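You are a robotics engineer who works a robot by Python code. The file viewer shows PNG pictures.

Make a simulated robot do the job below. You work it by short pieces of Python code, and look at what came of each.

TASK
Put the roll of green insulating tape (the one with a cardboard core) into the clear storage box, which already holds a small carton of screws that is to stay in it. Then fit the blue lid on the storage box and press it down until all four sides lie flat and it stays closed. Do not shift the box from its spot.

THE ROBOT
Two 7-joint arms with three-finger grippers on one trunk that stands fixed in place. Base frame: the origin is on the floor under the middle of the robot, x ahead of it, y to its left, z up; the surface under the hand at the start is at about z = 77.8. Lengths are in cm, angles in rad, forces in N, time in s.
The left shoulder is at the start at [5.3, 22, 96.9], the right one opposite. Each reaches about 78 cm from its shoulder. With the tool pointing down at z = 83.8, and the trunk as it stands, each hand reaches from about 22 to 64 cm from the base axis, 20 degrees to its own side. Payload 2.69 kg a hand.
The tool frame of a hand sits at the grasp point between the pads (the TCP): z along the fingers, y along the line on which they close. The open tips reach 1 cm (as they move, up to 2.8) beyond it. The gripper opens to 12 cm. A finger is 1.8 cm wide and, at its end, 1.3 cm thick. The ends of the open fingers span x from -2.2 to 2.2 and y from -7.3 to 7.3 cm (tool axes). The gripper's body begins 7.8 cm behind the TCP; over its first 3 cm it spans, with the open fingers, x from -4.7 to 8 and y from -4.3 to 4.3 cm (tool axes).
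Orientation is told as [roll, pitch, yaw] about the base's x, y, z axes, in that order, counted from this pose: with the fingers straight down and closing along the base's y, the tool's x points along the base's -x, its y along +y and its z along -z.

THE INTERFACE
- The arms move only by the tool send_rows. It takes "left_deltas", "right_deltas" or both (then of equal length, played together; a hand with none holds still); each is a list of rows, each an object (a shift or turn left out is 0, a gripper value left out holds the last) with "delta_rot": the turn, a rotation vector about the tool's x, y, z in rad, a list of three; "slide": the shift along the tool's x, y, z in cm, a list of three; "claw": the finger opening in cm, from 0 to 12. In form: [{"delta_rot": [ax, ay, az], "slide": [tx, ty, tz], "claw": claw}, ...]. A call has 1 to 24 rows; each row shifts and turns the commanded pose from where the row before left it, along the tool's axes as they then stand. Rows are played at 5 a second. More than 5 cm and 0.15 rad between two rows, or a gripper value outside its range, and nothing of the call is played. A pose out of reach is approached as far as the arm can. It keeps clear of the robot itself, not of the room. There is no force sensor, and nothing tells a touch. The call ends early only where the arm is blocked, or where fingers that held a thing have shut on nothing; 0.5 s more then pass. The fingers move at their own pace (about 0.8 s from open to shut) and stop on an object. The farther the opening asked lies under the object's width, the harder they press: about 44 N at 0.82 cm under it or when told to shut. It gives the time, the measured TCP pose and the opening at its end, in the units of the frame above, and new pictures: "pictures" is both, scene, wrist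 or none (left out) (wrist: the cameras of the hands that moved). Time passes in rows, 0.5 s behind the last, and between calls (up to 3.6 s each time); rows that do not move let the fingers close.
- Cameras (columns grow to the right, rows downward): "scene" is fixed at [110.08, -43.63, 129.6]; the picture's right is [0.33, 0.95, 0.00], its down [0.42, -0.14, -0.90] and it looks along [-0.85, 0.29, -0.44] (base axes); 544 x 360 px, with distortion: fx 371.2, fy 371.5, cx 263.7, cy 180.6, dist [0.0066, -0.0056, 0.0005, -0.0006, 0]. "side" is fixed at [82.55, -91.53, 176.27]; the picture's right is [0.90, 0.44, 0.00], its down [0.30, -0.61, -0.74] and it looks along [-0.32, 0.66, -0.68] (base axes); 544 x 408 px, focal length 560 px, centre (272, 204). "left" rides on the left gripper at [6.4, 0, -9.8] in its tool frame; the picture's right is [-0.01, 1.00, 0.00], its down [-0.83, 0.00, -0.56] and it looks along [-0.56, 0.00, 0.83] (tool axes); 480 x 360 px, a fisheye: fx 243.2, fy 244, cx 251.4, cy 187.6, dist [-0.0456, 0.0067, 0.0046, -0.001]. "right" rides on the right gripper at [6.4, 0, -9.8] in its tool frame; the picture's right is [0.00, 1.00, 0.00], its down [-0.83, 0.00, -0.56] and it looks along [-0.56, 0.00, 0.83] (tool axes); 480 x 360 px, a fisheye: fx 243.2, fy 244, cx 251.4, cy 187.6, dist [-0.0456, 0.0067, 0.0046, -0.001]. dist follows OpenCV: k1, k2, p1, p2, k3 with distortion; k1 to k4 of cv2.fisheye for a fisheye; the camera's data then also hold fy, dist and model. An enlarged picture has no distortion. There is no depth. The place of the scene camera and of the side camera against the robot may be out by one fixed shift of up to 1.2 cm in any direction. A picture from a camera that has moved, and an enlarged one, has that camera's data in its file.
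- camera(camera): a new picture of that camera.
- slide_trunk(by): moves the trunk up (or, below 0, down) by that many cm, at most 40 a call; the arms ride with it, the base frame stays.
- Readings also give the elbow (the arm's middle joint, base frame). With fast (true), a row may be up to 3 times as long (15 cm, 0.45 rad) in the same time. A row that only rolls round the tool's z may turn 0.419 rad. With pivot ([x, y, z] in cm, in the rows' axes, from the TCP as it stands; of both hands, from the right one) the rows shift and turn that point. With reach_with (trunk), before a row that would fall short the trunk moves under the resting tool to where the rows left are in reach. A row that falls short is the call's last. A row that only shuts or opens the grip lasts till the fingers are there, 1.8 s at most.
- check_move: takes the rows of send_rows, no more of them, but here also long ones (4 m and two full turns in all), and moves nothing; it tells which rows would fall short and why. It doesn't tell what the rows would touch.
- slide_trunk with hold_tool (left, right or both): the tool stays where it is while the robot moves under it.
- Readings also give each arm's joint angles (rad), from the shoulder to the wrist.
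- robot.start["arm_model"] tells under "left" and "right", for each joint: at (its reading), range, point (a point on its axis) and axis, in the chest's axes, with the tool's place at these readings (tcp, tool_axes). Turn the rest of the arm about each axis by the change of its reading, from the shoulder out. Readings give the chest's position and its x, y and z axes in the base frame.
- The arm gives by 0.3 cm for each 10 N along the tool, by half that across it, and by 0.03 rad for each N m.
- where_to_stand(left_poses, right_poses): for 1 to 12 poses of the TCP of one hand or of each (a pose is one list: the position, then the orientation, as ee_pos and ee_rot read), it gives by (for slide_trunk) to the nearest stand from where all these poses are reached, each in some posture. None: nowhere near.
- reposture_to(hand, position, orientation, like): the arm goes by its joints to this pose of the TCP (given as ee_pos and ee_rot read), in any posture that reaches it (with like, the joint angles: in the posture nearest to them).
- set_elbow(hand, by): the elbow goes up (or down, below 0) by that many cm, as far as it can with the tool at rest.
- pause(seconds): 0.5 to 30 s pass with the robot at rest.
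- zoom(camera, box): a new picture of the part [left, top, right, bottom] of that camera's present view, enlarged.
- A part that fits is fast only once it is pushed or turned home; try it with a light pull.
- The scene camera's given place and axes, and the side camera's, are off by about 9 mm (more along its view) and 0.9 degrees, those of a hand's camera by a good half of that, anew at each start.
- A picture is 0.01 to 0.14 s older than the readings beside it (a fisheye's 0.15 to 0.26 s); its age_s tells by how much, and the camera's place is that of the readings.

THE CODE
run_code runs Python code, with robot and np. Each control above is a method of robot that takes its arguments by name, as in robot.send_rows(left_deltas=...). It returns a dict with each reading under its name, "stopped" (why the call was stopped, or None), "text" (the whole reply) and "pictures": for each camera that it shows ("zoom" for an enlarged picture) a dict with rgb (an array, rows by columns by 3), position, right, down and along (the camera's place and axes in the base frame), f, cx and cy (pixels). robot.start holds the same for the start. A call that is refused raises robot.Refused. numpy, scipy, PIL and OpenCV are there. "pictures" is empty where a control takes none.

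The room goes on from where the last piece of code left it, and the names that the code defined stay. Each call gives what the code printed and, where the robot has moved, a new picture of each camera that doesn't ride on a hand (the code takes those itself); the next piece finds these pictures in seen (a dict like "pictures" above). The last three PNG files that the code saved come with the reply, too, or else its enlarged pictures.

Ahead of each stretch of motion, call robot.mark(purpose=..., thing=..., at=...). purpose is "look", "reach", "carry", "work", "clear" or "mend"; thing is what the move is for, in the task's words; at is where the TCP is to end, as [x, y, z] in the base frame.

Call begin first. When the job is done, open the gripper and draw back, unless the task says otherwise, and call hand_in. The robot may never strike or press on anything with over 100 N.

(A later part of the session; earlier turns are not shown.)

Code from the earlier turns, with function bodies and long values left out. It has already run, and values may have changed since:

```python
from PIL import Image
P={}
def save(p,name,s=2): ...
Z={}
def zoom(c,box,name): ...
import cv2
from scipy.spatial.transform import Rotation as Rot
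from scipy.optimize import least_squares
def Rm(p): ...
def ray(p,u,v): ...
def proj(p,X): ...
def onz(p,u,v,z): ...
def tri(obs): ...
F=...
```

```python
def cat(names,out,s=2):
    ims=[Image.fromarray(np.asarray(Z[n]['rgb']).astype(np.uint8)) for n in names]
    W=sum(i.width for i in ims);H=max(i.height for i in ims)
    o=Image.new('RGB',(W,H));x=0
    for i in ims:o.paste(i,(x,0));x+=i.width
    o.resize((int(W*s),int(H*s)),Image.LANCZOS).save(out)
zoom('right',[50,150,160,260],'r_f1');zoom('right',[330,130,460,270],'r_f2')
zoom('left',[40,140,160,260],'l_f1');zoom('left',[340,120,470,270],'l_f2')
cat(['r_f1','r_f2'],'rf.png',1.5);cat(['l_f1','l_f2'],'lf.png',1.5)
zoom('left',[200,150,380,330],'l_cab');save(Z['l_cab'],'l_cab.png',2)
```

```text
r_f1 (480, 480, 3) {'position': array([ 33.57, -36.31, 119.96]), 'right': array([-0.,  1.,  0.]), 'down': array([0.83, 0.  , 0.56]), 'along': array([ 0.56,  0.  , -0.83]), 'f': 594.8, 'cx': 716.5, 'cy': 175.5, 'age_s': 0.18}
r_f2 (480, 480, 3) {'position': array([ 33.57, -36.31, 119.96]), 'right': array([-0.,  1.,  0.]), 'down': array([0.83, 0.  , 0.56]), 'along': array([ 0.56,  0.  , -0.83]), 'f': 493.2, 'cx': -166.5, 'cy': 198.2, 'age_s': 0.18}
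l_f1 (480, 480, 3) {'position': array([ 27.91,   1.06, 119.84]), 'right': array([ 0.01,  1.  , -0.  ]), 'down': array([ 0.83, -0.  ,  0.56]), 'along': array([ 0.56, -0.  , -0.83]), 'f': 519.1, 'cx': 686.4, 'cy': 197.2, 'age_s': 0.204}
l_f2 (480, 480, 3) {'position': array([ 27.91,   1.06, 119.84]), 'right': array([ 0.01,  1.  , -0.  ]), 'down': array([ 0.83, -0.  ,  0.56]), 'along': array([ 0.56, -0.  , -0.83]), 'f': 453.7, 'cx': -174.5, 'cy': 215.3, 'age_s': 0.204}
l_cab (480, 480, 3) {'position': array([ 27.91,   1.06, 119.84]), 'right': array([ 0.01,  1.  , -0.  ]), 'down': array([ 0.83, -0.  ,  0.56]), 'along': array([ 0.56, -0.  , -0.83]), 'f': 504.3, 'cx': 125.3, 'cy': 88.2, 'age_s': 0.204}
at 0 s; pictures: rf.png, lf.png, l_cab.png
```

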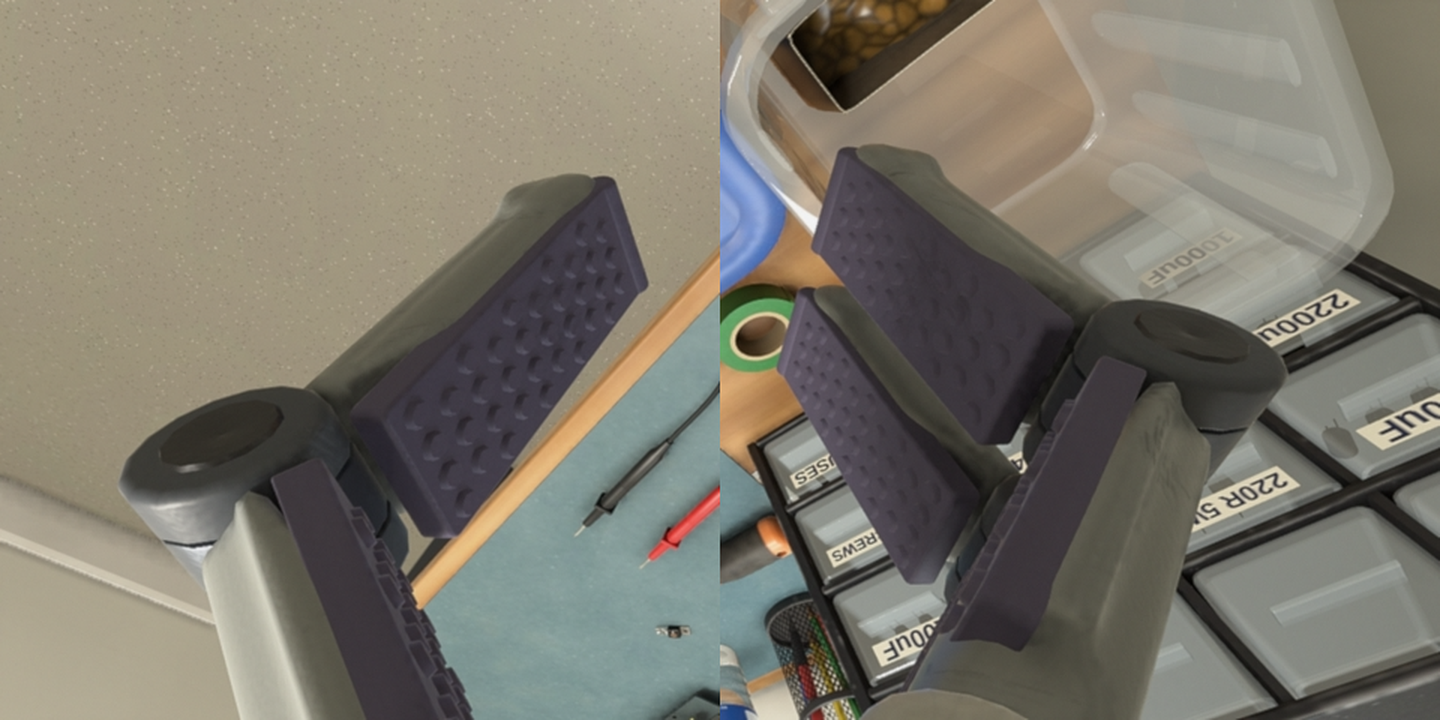

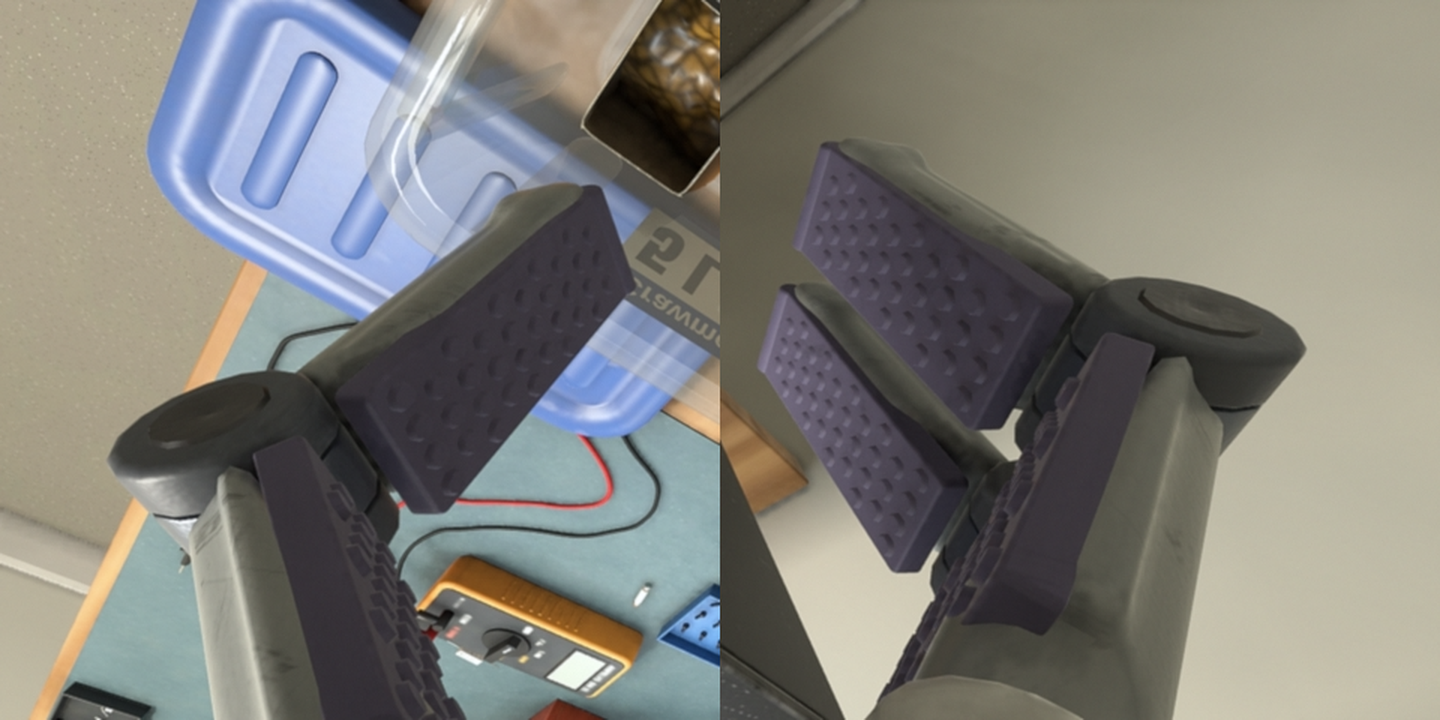

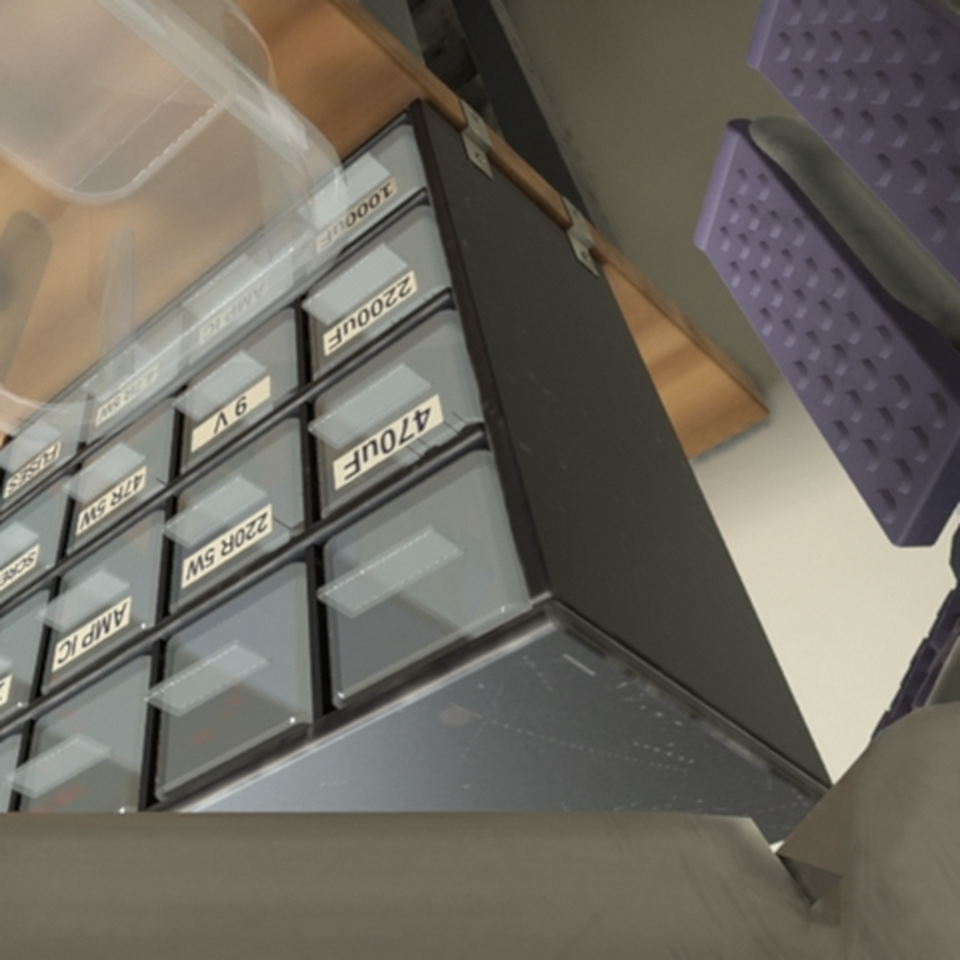

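```python
R0=np.diag([-1.,1,-1])
def toolR(rpy): return Rot.from_euler('xyz',rpy).as_matrix()@R0
def camof(n):
    if n in CAM: return CAM[n]
    if n.startswith('side'):return 'side'
    if n.startswith('sc'):return 'scene'
    if n.startswith('r'):return 'right'
    return 'left'
CAM={}
S=robot.start
HP={'L0':(np.array(S['left_ee_pos']),toolR(S['left_ee_rot'])),'R0':(np.array(S['right_ee_pos']),toolR(S['right_ee_rot']))}
h=lambda n,u,v,s=2:(n,u/s,v/s)
F={
'cartA':[('side_box',123,211),h('side_rg',855,672),h('r_lid',893,262),h('l_box',519,346)],
'cartB':[('side_box',194,195),h('side_rg',1001,634),h('r_lid',948,366),h('l_box',609,417)],
'cartC':[h('r_lid',745,522),h('l_box',518,528)],
'cartD':[h('r_lid',684,440),h('l_box',434,470)],
'tab':[h('r_box',276,471),h('l_box',398,63),h('side_rg',500,759)],
'tape':[('sc_tape',272,153.5),('side_tape',270,180),h('r_lid',657,773),h('l_box',598,697),h('r_f2',760-720,333,1.5)],
'spot1':[('side_lid',161,145),('sc_lid',251,86),h('r_lid',410,406)],
'spot2':[('side_lid',348,119),('sc_lid',386,151),h('r_lid',547,624)],
'spot3':[('side_lid',440,247),('sc_lid',328,270),h('r_lid',401,780)],
'tr1':[h('side_misc',366,591),h('r_misc',333,389),h('l_misc',385,466)],
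'tr2':[h('side_misc',553,528),h('r_misc',421,453),h('l_misc',531,542)],
'tr3':[h('side_misc',726,784),h('r_misc',285,531),h('l_misc',404,636)],
'scrmid':[h('side_misc',523,680),h('r_misc',314,448),h('l_misc',407,531)],
'sdtip':[h('side_misc',818,675),h('r_misc',381,541),h('l_misc',547,646)],
'cabTL':[h('side_cab',360,98),h('sc_cab',692,31),h('l_cab',549,608)],
'cabTR':[h('side_cab',574,55),h('sc_cab',948,66)],
'cabFR':[h('side_cab',881,388),h('sc_cab',1012,339)],
'cabFL':[h('side_cab',629,451),h('sc_cab',606,255)],
'cabBot':[h('side_misc',139,189),h('sc_cab',529,692),h('r_misc',635,210)],
'lab1':[('side_box',241,276),('sc_box',161,162)],
'lab2':[('side_box',380,241.5),('sc_box',289,195),h('l_box',594,684)],
'lab3':[('side_box',371,297),('sc_box',286,263),h('l_box',621,622)],
'lab4':[('side_box',238,331),('sc_box',163,228),h('l_box',496,541)],
}
# tool features: name -> list of (handpose,pic,u,v)
g=lambda hp,n,u,v,s=2:(hp,n,u/s,v/s)
TF={
'p1':[g('R0','side_rg',726,460),g('L0','side_lg',692,517),g('L0','sc_lg',721,617),g('R0','sc_rg',688,610),g('R0','r_f2',777-720,369,1.5),g('L0','l_f2',757-720,368,1.5)],
'p2':[g('R0','side_rg',668,440),g('L0','side_lg',635,502),g('L0','sc_lg',688,605),g('R0','r_f2',799-720,289,1.5),g('L0','l_f2',781-720,286,1.5)],
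'p3':[g('R0','side_rg',643,430),g('L0','side_lg',610,495),g('L0','sc_lg',676,600),g('R0','r_f2',811-720,249,1.5),g('L0','l_f2',794-720,247,1.5)],
'p4':[g('R0','side_rg',586,411),g('L0','side_lg',555,481),g('L0','sc_lg',645,588),g('R0','r_f2',840-720,148,1.5),g('L0','l_f2',822-720,144,1.5)],
't1':[g('R0','r_f1',613,178,1.5),g('L0','l_f1',599,186,1.5)],
't2':[g('R0','r_f1',648,284,1.5),g('L0','l_f1',634,285,1.5),g('R0','sc_rg',300,631),g('L0','sc_lg',359,634)],
'k1':[g('R0','side_rg',740,289),g('L0','side_lg',716,337),g('R0','sc_rg',712,452),g('L0','sc_lg',774,452)],
'k2':[g('R0','side_rg',381,627),g('L0','side_lg',427,581),g('R0','sc_rg',233,472),g('L0','sc_lg',335,468)],
's1':[g('R0','side_rg',308,237),g('L0','side_lg',379,201),g('L0','sc_lg',408,155)],
's2':[g('R0','side_rg',433,279),g('L0','side_lg',499,229),g('L0','sc_lg',462,162)],
's3':[g('R0','side_rg',331,357),g('L0','side_lg',385,329),g('L0','sc_lg',398,281)],
's4':[g('R0','side_rg',453,399),g('L0','side_lg',502,357),g('L0','sc_lg',451,293)],
}
TP={'p1':[-2.2,6,1],'p2':[-.4,6,1],'p3':[.4,6,1],'p4':[2.2,6,1],'t1':[.9,-6,1],'t2':[-.9,-6,1]}
cams=['scene','side','left','right']
def corr(p,c):
    q=dict(p);R=Rm(p);q['position']=np.array(p['position'])+R@c[:3]
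    R2=R@Rot.from_rotvec(c[3:]).as_matrix();q['right'],q['down'],q['along']=R2.T;return q
ZP={'tab':77.8,'cabBot':77.8}
def BA(verbose=True):
    global C,X3,T3
    fk=list(F);tk=list(TF)
    x0=[np.zeros(24)]+[tri([(Z[n],u,v) for n,u,v in F[k]])[0] for k in fk]
    for k in tk:
        if k in TP:x0.append(np.array(TP[k],float))
        else:
            o=[o for o in TF[k] if o[0]=='L0'];X=tri([(Z[n],u,v) for _,n,u,v in o])[0];x0.append(HP['L0'][1].T@(X-HP['L0'][0]))
    x0=np.concatenate(x0)
    def res(x,lab=False):
        c={n:x[6*i:6*i+6] for i,n in enumerate(cams)};r=[];L=[];cache={}
        def cp(n):
            if n not in cache:cache[n]=corr(Z[n],c[camof(n)])
            return cache[n]
        def add(k,n,X,u,v):
            p=cp(n);d=np.linalg.norm(X-p['position']);sig=np.hypot(0.8,0.05*p['f']/d)
            r.append((proj(p,X)[0]-[u,v])/sig);L.append((k,n))
        for i,k in enumerate(fk):
            X=x[24+3*i:27+3*i]
            for n,u,v in F[k]:add(k,n,X,u,v)
            if k in ZP:r.append(np.array([(X[2]-ZP[k])/0.2]));L.append((k,'z'))
        b=24+3*len(fk)
        for i,k in enumerate(tk):
            T=x[b+3*i:b+3*i+3]
            for hp,n,u,v in TF[k]:add(k,n,HP[hp][0]+HP[hp][1]@T,u,v)
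            if k in TP:r.append((T-TP[k])/0.1);L.append((k,'prior'))
        for n in cams:
            s=[.9,.9,1.2,.012,.012,.012] if n in('scene','side') else [.35,.35,.35,.006,.006,.006]
            r.append(c[n]/s);L.append((n,'prior'))
        if lab:return r,L
        return np.concatenate(r)
    so=least_squares(res,x0,loss='soft_l1');x=so.x
    C={n:x[6*i:6*i+6] for i,n in enumerate(cams)}
    X3={k:x[24+3*i:27+3*i] for i,k in enumerate(fk)};b=24+3*len(fk);T3={k:x[b+3*i:b+3*i+3] for i,k in enumerate(tk)}
    r,L=res(x,True)
    print('cost',so.cost,len(so.fun))
    for a,l in zip(r,L):
        if np.abs(a).max()>1.8:print('big',l,a)
    for n in cams:print(n,C[n][:3],np.degrees(C[n][3:]))
    if verbose:
        for k in X3:print(k,X3[k])
        for k in T3:print(k,T3[k])
BA()
def cz(n):return corr(Z[n],C[camof(n)])
```

```text
cost 32.855089706359706 272
big ('tape', 'r_lid') [-2.83 -0.96]
big ('tape', 'r_f2') [0.31 2.16]
big ('cabTL', 'side_cab') [-0.9   1.96]
big ('lab2', 'side_box') [-1.88 -0.44]
big ('left', 'prior') [ 1.32  0.79  1.36 -0.44 -2.05  0.29]
scene [0.37 0.3  0.72] [ 0.31 -0.42 -0.34]
side [ 0.67 -0.07  0.59] [-0.45  0.05 -0.2 ]
left [0.46 0.28 0.48] [-0.15 -0.7   0.1 ]
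right [ 0.37 -0.27 -0.32] [ 0.09 -0.37  0.25]
cartA [ 35.81 -14.21  83.44]
cartB [ 39.61 -10.3   83.26]
cartC [ 46.24 -17.05  83.5 ]
cartD [ 42.45 -20.83  83.76]
tab [ 23.65 -19.24  77.8 ]
tape [ 63.23 -16.45  79.75]
spot1 [ 41.92 -32.33  79.82]
spot2 [ 53.07 -24.49  80.01]
spot3 [ 63.34 -31.75  80.5 ]
tr1 [ 85.8  -26.67  79.21]
tr2 [ 90.37 -22.11  79.35]
tr3 [ 96.61 -28.38  79.49]
scrmid [ 90.73 -27.18  78.72]
sdtip [ 98.52 -23.2   78.79]
cabTL [ 52.06   8.72 104.4 ]
cabTR [ 62.51  19.09 104.67]
cabFR [ 85.55  -3.83 104.77]
cabFL [ 75.09 -14.11 104.56]
cabBot [ 75.23 -14.32  77.91]
lab1 [ 48.27 -20.04  88.31]
lab2 [ 55.15 -12.82  88.08]
lab3 [ 54.78 -12.47  81.81]
lab4 [ 47.87 -19.59  81.97]
p1 [-2.22  6.04  1.03]
p2 [-0.39  6.01  1.02]
p3 [0.4  6.03 1.02]
p4 [2.21 6.01 1.02]
t1 [ 0.89 -6.09  0.95]
t2 [-0.89 -6.1   0.97]
k1 [-2.33  7.19 -4.11]
k2 [-1.05 -7.38 -4.18]
s1 [  1.75  -4.19 -12.72]
s2 [ -1.68  -4.21 -12.76]
s3 [ 1.7  -4.24 -9.15]
s4 [-1.7  -4.24 -9.18]
at 0 s; pictures: none, as the robot has not moved
```

```python
def rr(L,W,r,n=10):
    pts=[]
    for sx,sy,a0 in[(1,1,0),(-1,1,90),(-1,-1,180),(1,-1,270)]:
        for a in np.radians(np.linspace(a0,a0+90,n)):pts.append([sx*(L/2-r)+r*np.cos(a),sy*(W/2-r)+r*np.sin(a)])
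    return np.array(pts)
def ring(L,W,r,z,n=10):
    p=rr(L,W,r,n);return np.c_[p,np.full(len(p),z)]
def bluemask(p):
    im=np.asarray(p['rgb']).astype(float)
    m=((im[...,2]-im[...,1]>22)&(im[...,2]-im[...,0]>35)).astype(np.uint8)
    m=cv2.morphologyEx(m,cv2.MORPH_OPEN,np.ones((3,3)))
    n,l,st,_=cv2.connectedComponentsWithStats(m);k=1+np.argmax(st[1:,4]);return (l==k).astype(np.uint8)
def contour(p):
    cs,_=cv2.findContours(bluemask(p),cv2.RETR_EXTERNAL,cv2.CHAIN_APPROX_NONE);return max(cs,key=len)[:,0,:]+0.5
from scipy.spatial import ConvexHull
def hulld(P2,q):
    e=ConvexHull(P2).equations;return (q@e[:,:2].T+e[:,2]).max(1)
def lidpts(L,W,r,H,f):
    out=[ring(L,W,r,0)]
    for a in np.radians([0,22,45,68,90]):
        d=f*(1-np.cos(a));out.append(ring(L-2*d,W-2*d,r-d,H-f+f*np.sin(a)))
    return np.vstack(out)
ct={n:contour(Z[n])[::4] for n in['side_lid','sc_lid','r_lid']}
def lidworld(x):
    R=Rot.from_euler('xyz',[x[4],x[5],x[3]]).as_matrix();return lidpts(*x[6:11])@R.T+x[:3]
def rs(x):
    W=lidworld(x);return np.concatenate([hulld(proj(cz(n),W),ct[n])+0.5 for n in ct])
so=least_squares(rs,[50,-34,78,.8,0,0,28,19,4,2.2,.6],loss='cauchy');LID=so.x;print(np.round(LID,3).tolist(),np.degrees(LID[3:6]),np.median(np.abs(so.fun)))
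def overlay(n,curves,out=None,s=2,pts=[]):
    p=cz(n);im=cv2.resize(np.asarray(p['rgb']).astype(np.uint8),None,fx=s,fy=s,interpolation=cv2.INTER_CUBIC)
    cols=[(255,0,0),(0,160,0),(255,0,255),(255,200,0),(0,200,255)]
    for i,c in enumerate(curves):
        q=proj(p,c)*s-0.5;cv2.polylines(im,[np.round(q*16).astype(np.int32)],True,cols[i%5],1,cv2.LINE_AA,4)
    for X in pts:
        q=proj(p,X)[0]*s;cv2.circle(im,(int(q[0]),int(q[1])),3,(255,0,0),1)
    Image.fromarray(im).save(out or n+'_o.png')
Rl=Rot.from_euler('xyz',[LID[4],LID[5],LID[3]]).as_matrix()
for n in ct:overlay(n,[ring(LID[6],LID[7],LID[8],0)@Rl.T+LID[:3],ring(LID[6],LID[7],LID[8],LID[9]-LID[10])@Rl.T+LID[:3],ring(LID[6]-2*LID[10],LID[7]-2*LID[10],LID[8]-LID[10],LID[9])@Rl.T+LID[:3]])
```

```text
[51.023, -32.619, 78.012, 0.786, -0.016, -0.002, 29.818, 19.872, 4.939, 2.259, 0.067] [45.06 -0.9  -0.09] 0.30920500970009357
at 0 s; pictures: side_lid_o.png, sc_lid_o.png, r_lid_o.png
```

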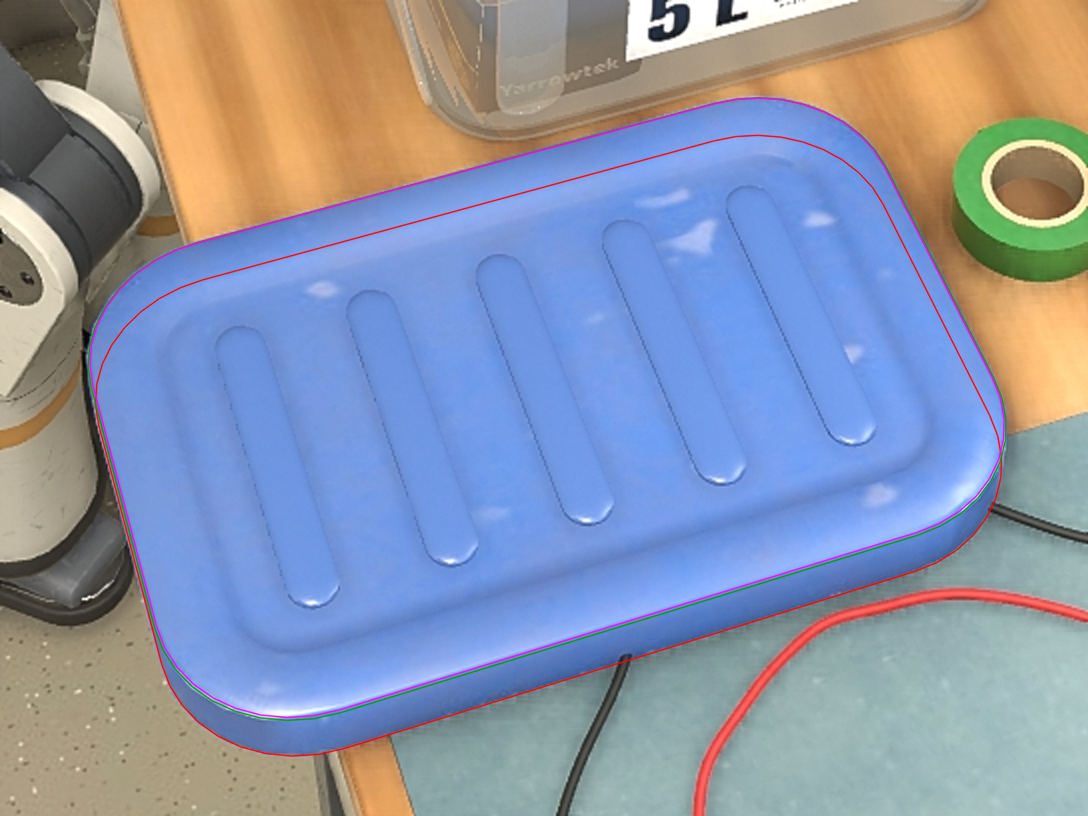

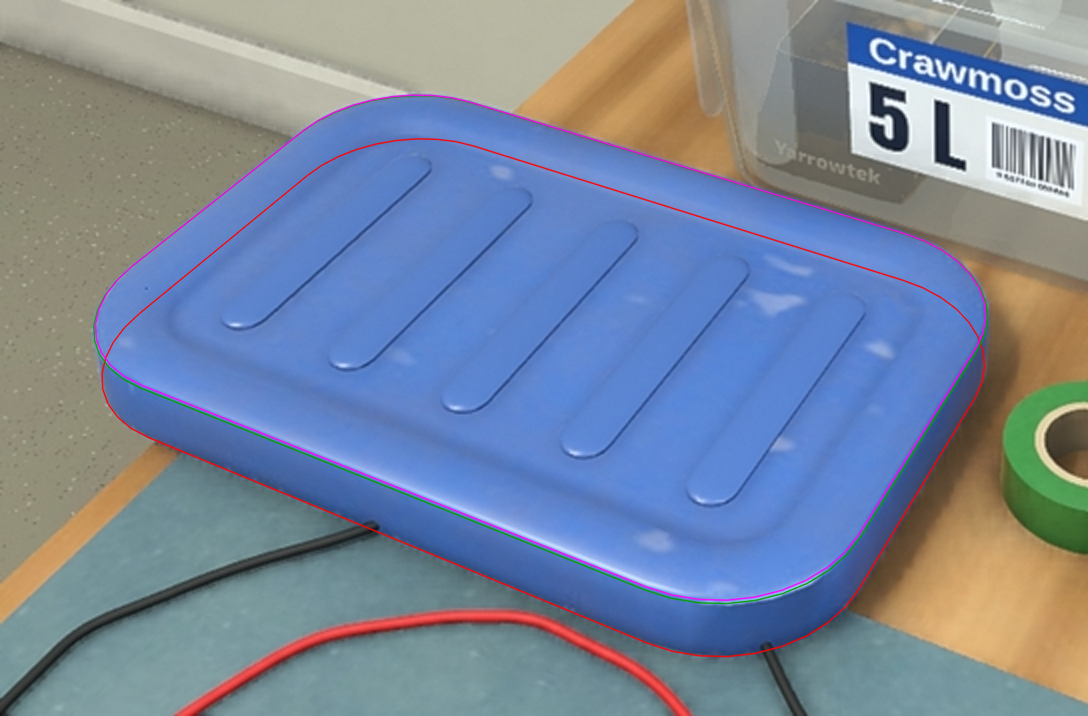

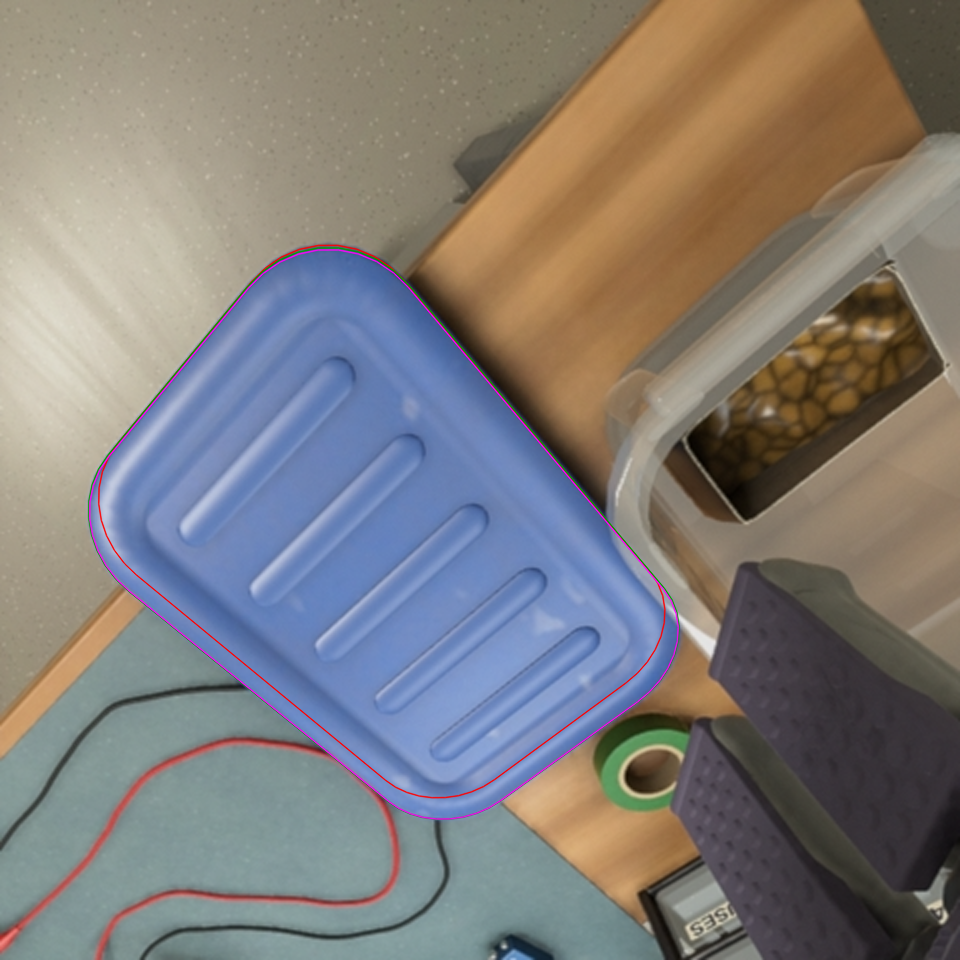

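```python
zoom('side',[200,175,290,260],'side_b1');zoom('side',[280,168,360,250],'side_b2')
zoom('scene',[232,162,312,225],'sc_b1');zoom('scene',[322,175,402,250],'sc_b2')
cat(['side_b1','side_b2'],'a.png',1.5);cat(['sc_b1','sc_b2'],'b.png',1.5)
zoom('right',[318,45,470,190],'r_b1');zoom('left',[78,70,180,180],'l_b1');cat(['r_b1','l_b1'],'c.png',1.5)
```

```text
side_b1 (408, 544, 3) {'position': array([ 82.55, -91.53, 176.27]), 'right': array([0.9 , 0.44, 0.  ]), 'down': array([ 0.3 , -0.61, -0.74]), 'along': array([-0.32,  0.66, -0.68]), 'f': 2690.3, 'cx': 401.6, 'cy': 139.2, 'age_s': 0.103}
side_b2 (408, 544, 3) {'position': array([ 82.55, -91.53, 176.27]), 'right': array([0.9 , 0.44, 0.  ]), 'down': array([ 0.3 , -0.61, -0.74]), 'along': array([-0.32,  0.66, -0.68]), 'f': 2788.8, 'cx': 33.2, 'cy': 179.1, 'age_s': 0.103}
sc_b1 (358, 544, 3) {'position': array([110.08, -43.63, 129.6 ]), 'right': array([0.33, 0.95, 0.  ]), 'down': array([ 0.42, -0.14, -0.9 ]), 'along': array([-0.85,  0.29, -0.44]), 'f': 2113.5, 'cx': 224.7, 'cy': 105.7, 'age_s': 0.097}
sc_b2 (358, 544, 3) {'position': array([110.08, -43.63, 129.6 ]), 'right': array([0.33, 0.95, 0.  ]), 'down': array([ 0.42, -0.14, -0.9 ]), 'along': array([-0.85,  0.29, -0.44]), 'f': 1777.0, 'cx': -198.7, 'cy': 26.6, 'age_s': 0.097}
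r_b1 (480, 480, 3) {'position': array([ 33.57, -36.31, 119.96]), 'right': array([-0.,  1.,  0.]), 'down': array([0.83, 0.  , 0.56]), 'along': array([ 0.56,  0.  , -0.83]), 'f': 334.4, 'cx': -94.5, 'cy': 424.1, 'age_s': 0.18}
l_b1 (480, 480, 3) {'position': array([ 27.91,   1.06, 119.84]), 'right': array([ 0.01,  1.  , -0.  ]), 'down': array([ 0.83, -0.  ,  0.56]), 'along': array([ 0.56, -0.  , -0.83]), 'f': 673.2, 'cx': 684.1, 'cy': 481.9, 'age_s': 0.204}
at 0 s; pictures: r_b1.png, l_b1.png, c.png
```

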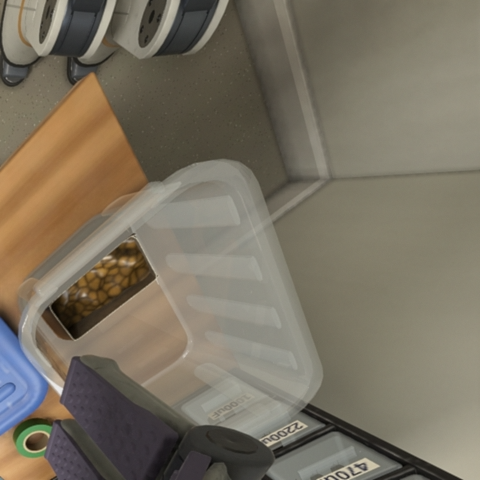

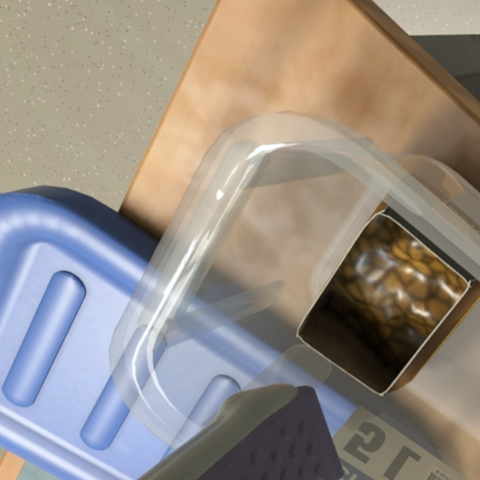

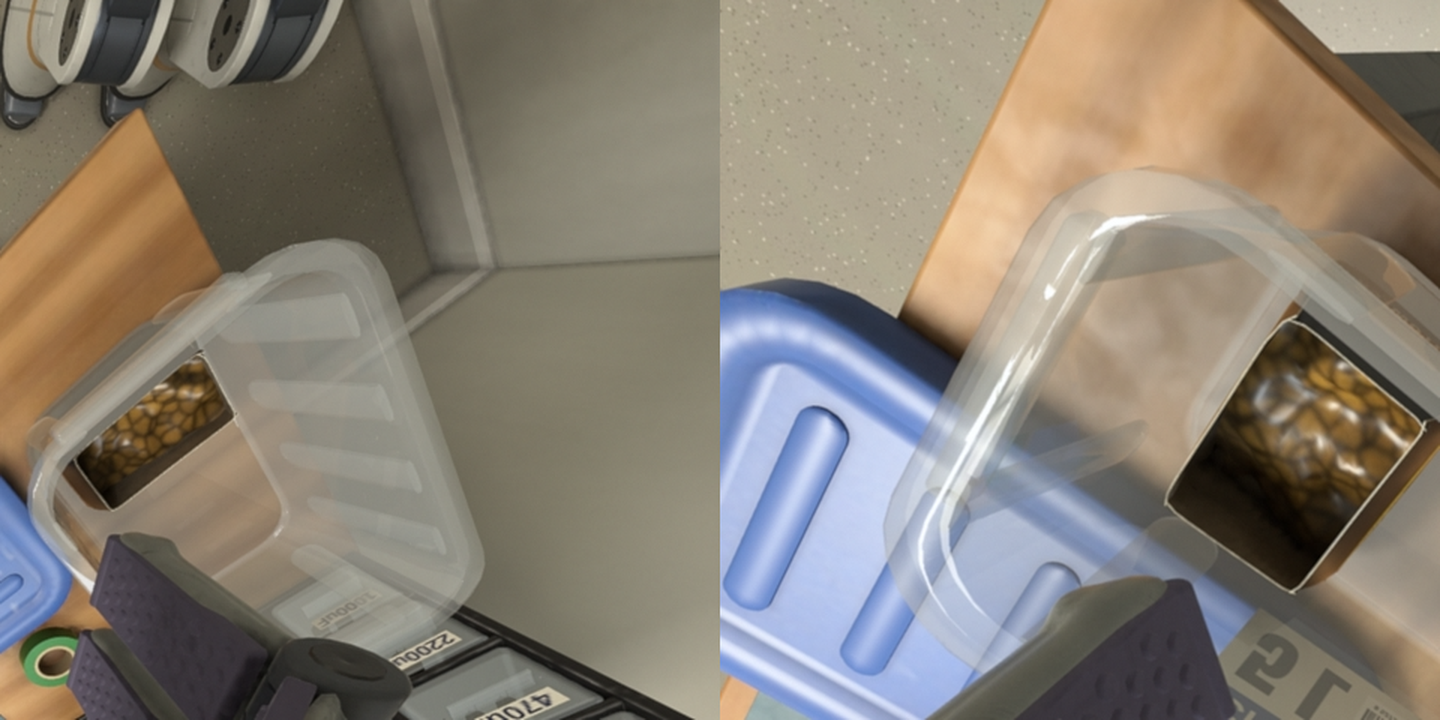

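View /workdir/runs/start0/a.png

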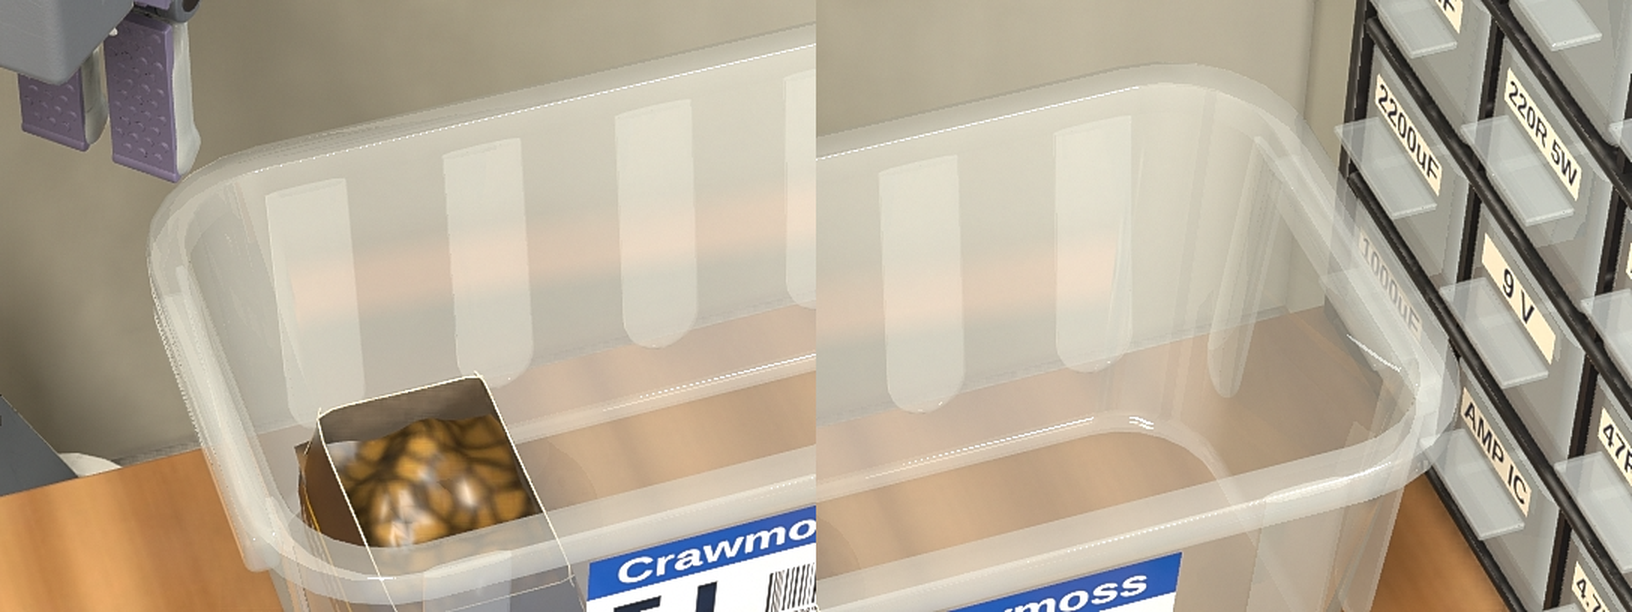

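View /workdir/runs/start0/b.png

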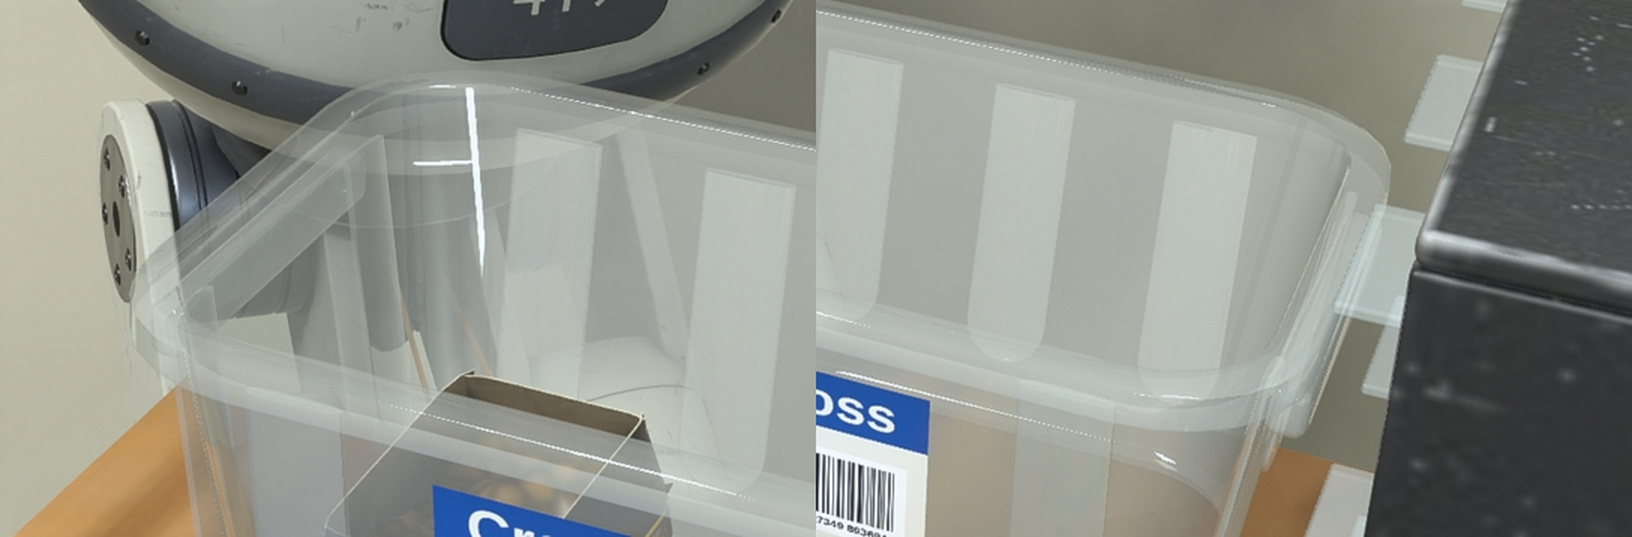

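```python
A=lambda l,s=1.5,dx=0:(np.array(l,float)-[dx,0])/s
RP={
'side_b1':A([(147,250),(152,218),(168,193),(195,169),(231,155),(400,114),(600,71),(800,26),(352,605),(320,596),(500,576),(700,522)]),
'side_b2':A([(830,129),(1000,92),(1130,66),(1170,63),(1215,68),(1260,86),(1300,116),(1456,390),(1453,425),(1400,483),(1350,502),(1100,558),(900,610)],dx=816),
'sc_b1':A([(134,290),(148,258),(250,171),(346,94),(385,78),(430,71),(500,72),(600,91),(800,131),(160,374),(250,399),(400,440),(700,512)]),
'sc_b2':A([(900,13),(1100,52),(1280,90),(1330,110),(1370,136),(1390,168),(1220,430),(1160,430),(1000,396)],dx=816),
'r_b1':A([(288,246),(322,239),(355,241),(378,256),(389,279),(430,391),(480,527),(485,560),(479,589),(457,610),(28,512),(33,537)]),
'l_b1':A([(1050,201),(1093,175),(1146,167),(1210,177),(1270,205),(884,525),(886,572),(903,615),(940,647)],dx=720),
'l_cab':A([(311,122),(337,158),(346,190)],2),
}
def rimw(x):
    R=Rot.from_euler('z',x[3]).as_matrix();return np.vstack([ring(x[4],x[5],x[6],0),ring(x[4],x[5],x[6],-x[7])])@R.T+x[:3]
def rs(x):
    W=rimw(x);return np.concatenate([hulld(proj(cz(n),W),RP[n]) for n in RP])
so=least_squares(rs,[46,-10,91.5,.8,29,19,4.5,1],loss='soft_l1');BOX=so.x;print(np.round(BOX,3).tolist(),np.degrees(BOX[3]));print(so.fun)
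Rb=Rot.from_euler('z',BOX[3]).as_matrix()
for n in['side_box','sc_box','l_box']:overlay(n,[ring(*BOX[4:7],0)@Rb.T+BOX[:3],ring(*BOX[4:7],-BOX[7])@Rb.T+BOX[:3]])
```

```text
[45.948, -10.763, 90.893, 0.787, 28.84, 19.068, 4.312, 0.746] 45.06662035778853
[-0.59 -0.53 -0.34  0.48 -1.33 -0.12 -1.33 -1.25  3.19  2.33 -1.57 -3.53  1.4   0.66 -1.06 -1.22 -0.7  -0.94  1.23 -1.27  0.01 -0.83  0.41 -4.57
 -3.91 -3.82 -0.38 -0.07 -0.72  0.06 -0.42 -0.66 -0.87 -0.54  2.54 -2.26 -0.7  -4.04  1.04  2.03  1.27 -0.82 -0.88  1.5   4.88  4.04  5.26  0.84
  0.03  0.08  0.44  0.13  1.59  3.51  0.36  2.51  0.21 -0.5   3.12  0.5  -0.46 -1.24 -0.38  2.9   0.45  3.32  6.64  2.35  1.99  0.12 -0.36]
at 0 s; pictures: side_box_o.png, sc_box_o.png, l_box_o.png
```

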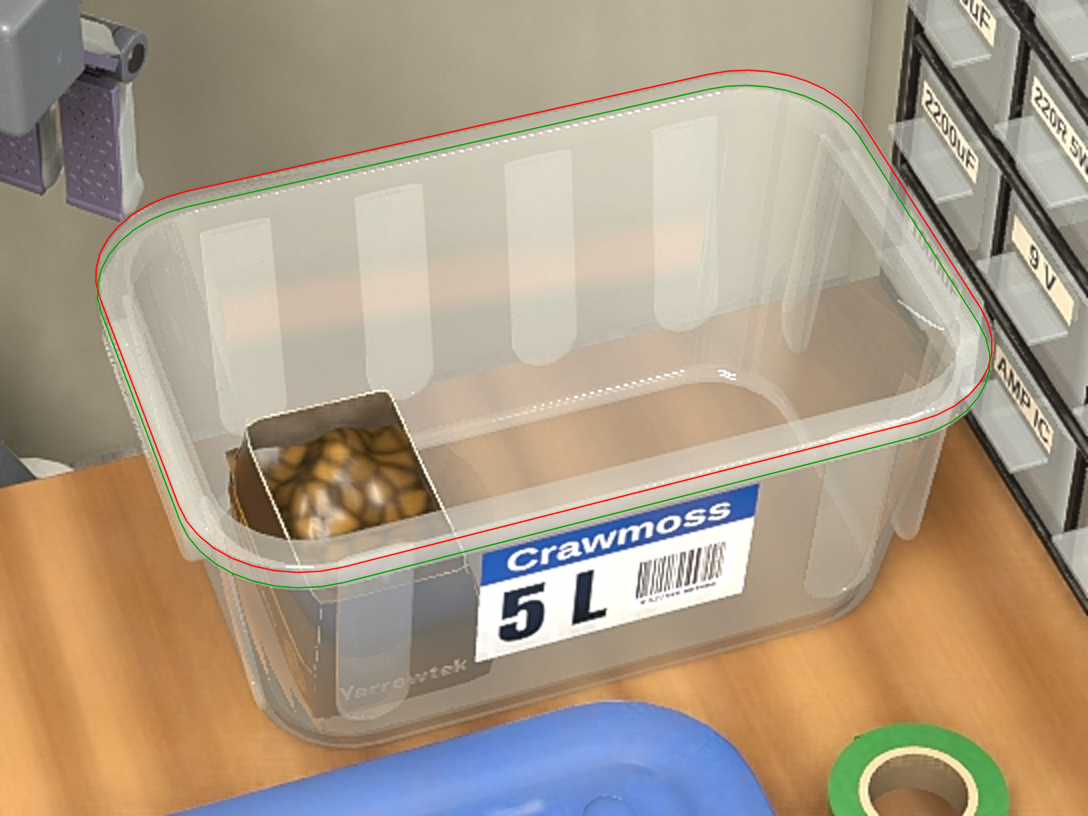

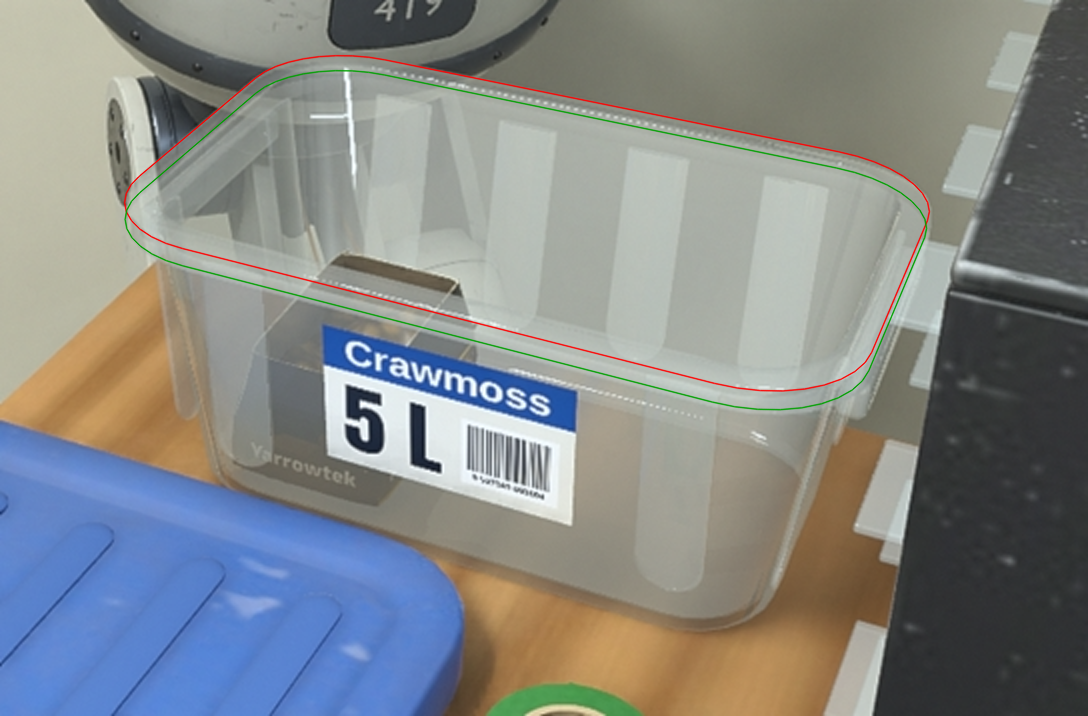

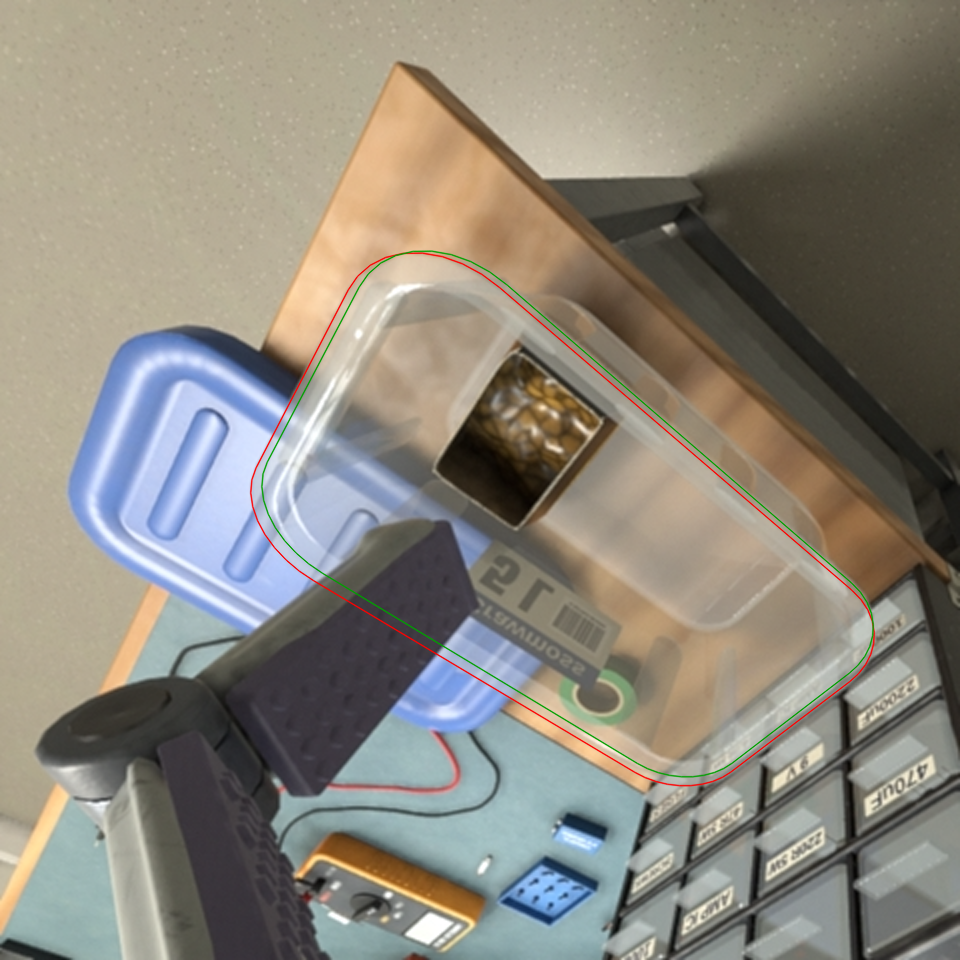

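```python
def greenct(p):
    im=np.asarray(p['rgb']).astype(float)
    m=((im[...,1]-im[...,0]>12)&(im[...,1]-im[...,2]>25)).astype(np.uint8)
    m=cv2.morphologyEx(m,cv2.MORPH_OPEN,np.ones((3,3)))
    cs,_=cv2.findContours(m,cv2.RETR_EXTERNAL,cv2.CHAIN_APPROX_NONE);return max(cs,key=cv2.contourArea)[:,0,:]+0.5
tc={n:greenct(Z[n])[::3] for n in['sc_tape','side_tape']}
def cyl(x):
    a=np.linspace(0,2*np.pi,60);return np.vstack([np.c_[x[0]+x[3]*np.cos(a),x[1]+x[3]*np.sin(a),np.full(60,z)] for z in(x[2],x[2]+x[4])])
so=least_squares(lambda x:np.concatenate([hulld(proj(cz(n),cyl(x)),tc[n])+.5 for n in tc]),[63.2,-16.4,77.8,2.9,1.9],loss='cauchy');print('tape',so.x)
U=np.array([1,1,0])/2**.5;V=np.array([1,-1,0])/2**.5;EZ=np.array([0,0,1.])
W=lambda u,v,z:u*U+v*V+z*EZ
uv=lambda X:np.array([X@U,X@V,X[2]])
# finger pivot
for n,hp,u,v in[('sc_rg','R0',568,325),('sc_lg','L0',672,321)]:
    o,d=ray(cz(n),u/2,v/2);p,R=HP[hp];o=R.T@(o-p);d=R.T@d;print(o+d*(-2.3-o[0])/d[0])
ST=dict(robot.start)
def pose(hand): return np.array(ST[hand+'_ee_pos'],float),toolR(ST[hand+'_ee_rot'])
def rpy(R): return Rot.from_matrix(R@R0.T).as_euler('xyz')
CMD={'left':pose('left'),'right':pose('right')}
def torows(p0,poses):
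    rows=[];p,R=p0
    for q in poses:
        row={'slide':[float(a) for a in R.T@(q[0]-p)],'delta_rot':[float(a) for a in Rot.from_matrix(R.T@q[1]).as_rotvec()]}
        if len(q)>2 and q[2] is not None:row['claw']=float(q[2])
        rows.append(row);p,R=q[0],q[1]
    return rows
def Rdown(tilt,yaw=45):
    return Rot.from_euler('z',yaw,degrees=True).as_matrix()@Rot.from_euler('y',-tilt,degrees=True).as_matrix()@R0
TAPE=np.array([63.2,-16.42,78.5])
for t in[0,8,15]:
    R=Rdown(t);g=TAPE-2.73*R[:,2]
    r=robot.check_move(right_deltas=torows(CMD['right'],[(g+[0,0,15],R),(g,R),(g+[0,0,16],R),(W(29.5,40.1,97),R),(W(29.5,40.1,81.5),R)]));print(t,r['text'])
```

```text
tape [ 63.23 -16.46  77.92   3.08   1.87]
[-2.3   2.92 -8.21]
[-2.3   2.98 -8.17]
0 right hand would fall short: row 1, 2, 3, 4 (row 1: the arm is stretched; short by 11.0 cm and 0.262 rad; another posture of the arm reaches the last pose; with reach_with the robot looks for a place from which the rows are in reach)
8 right hand would fall short: row 1, 2, 3, 4 (row 1: the arm is stretched; short by 6.5 cm and 0.157 rad; another posture of the arm reaches the last pose; with reach_with the robot looks for a place from which the rows are in reach)
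15 right hand would fall short: row 1, 3 (row 1: the arm is stretched; short by 1.6 cm and 0.035 rad; another posture of the arm reaches the last pose; with reach_with the robot looks for a place from which the rows are in reach)
at 0 s; pictures: scene, side
```

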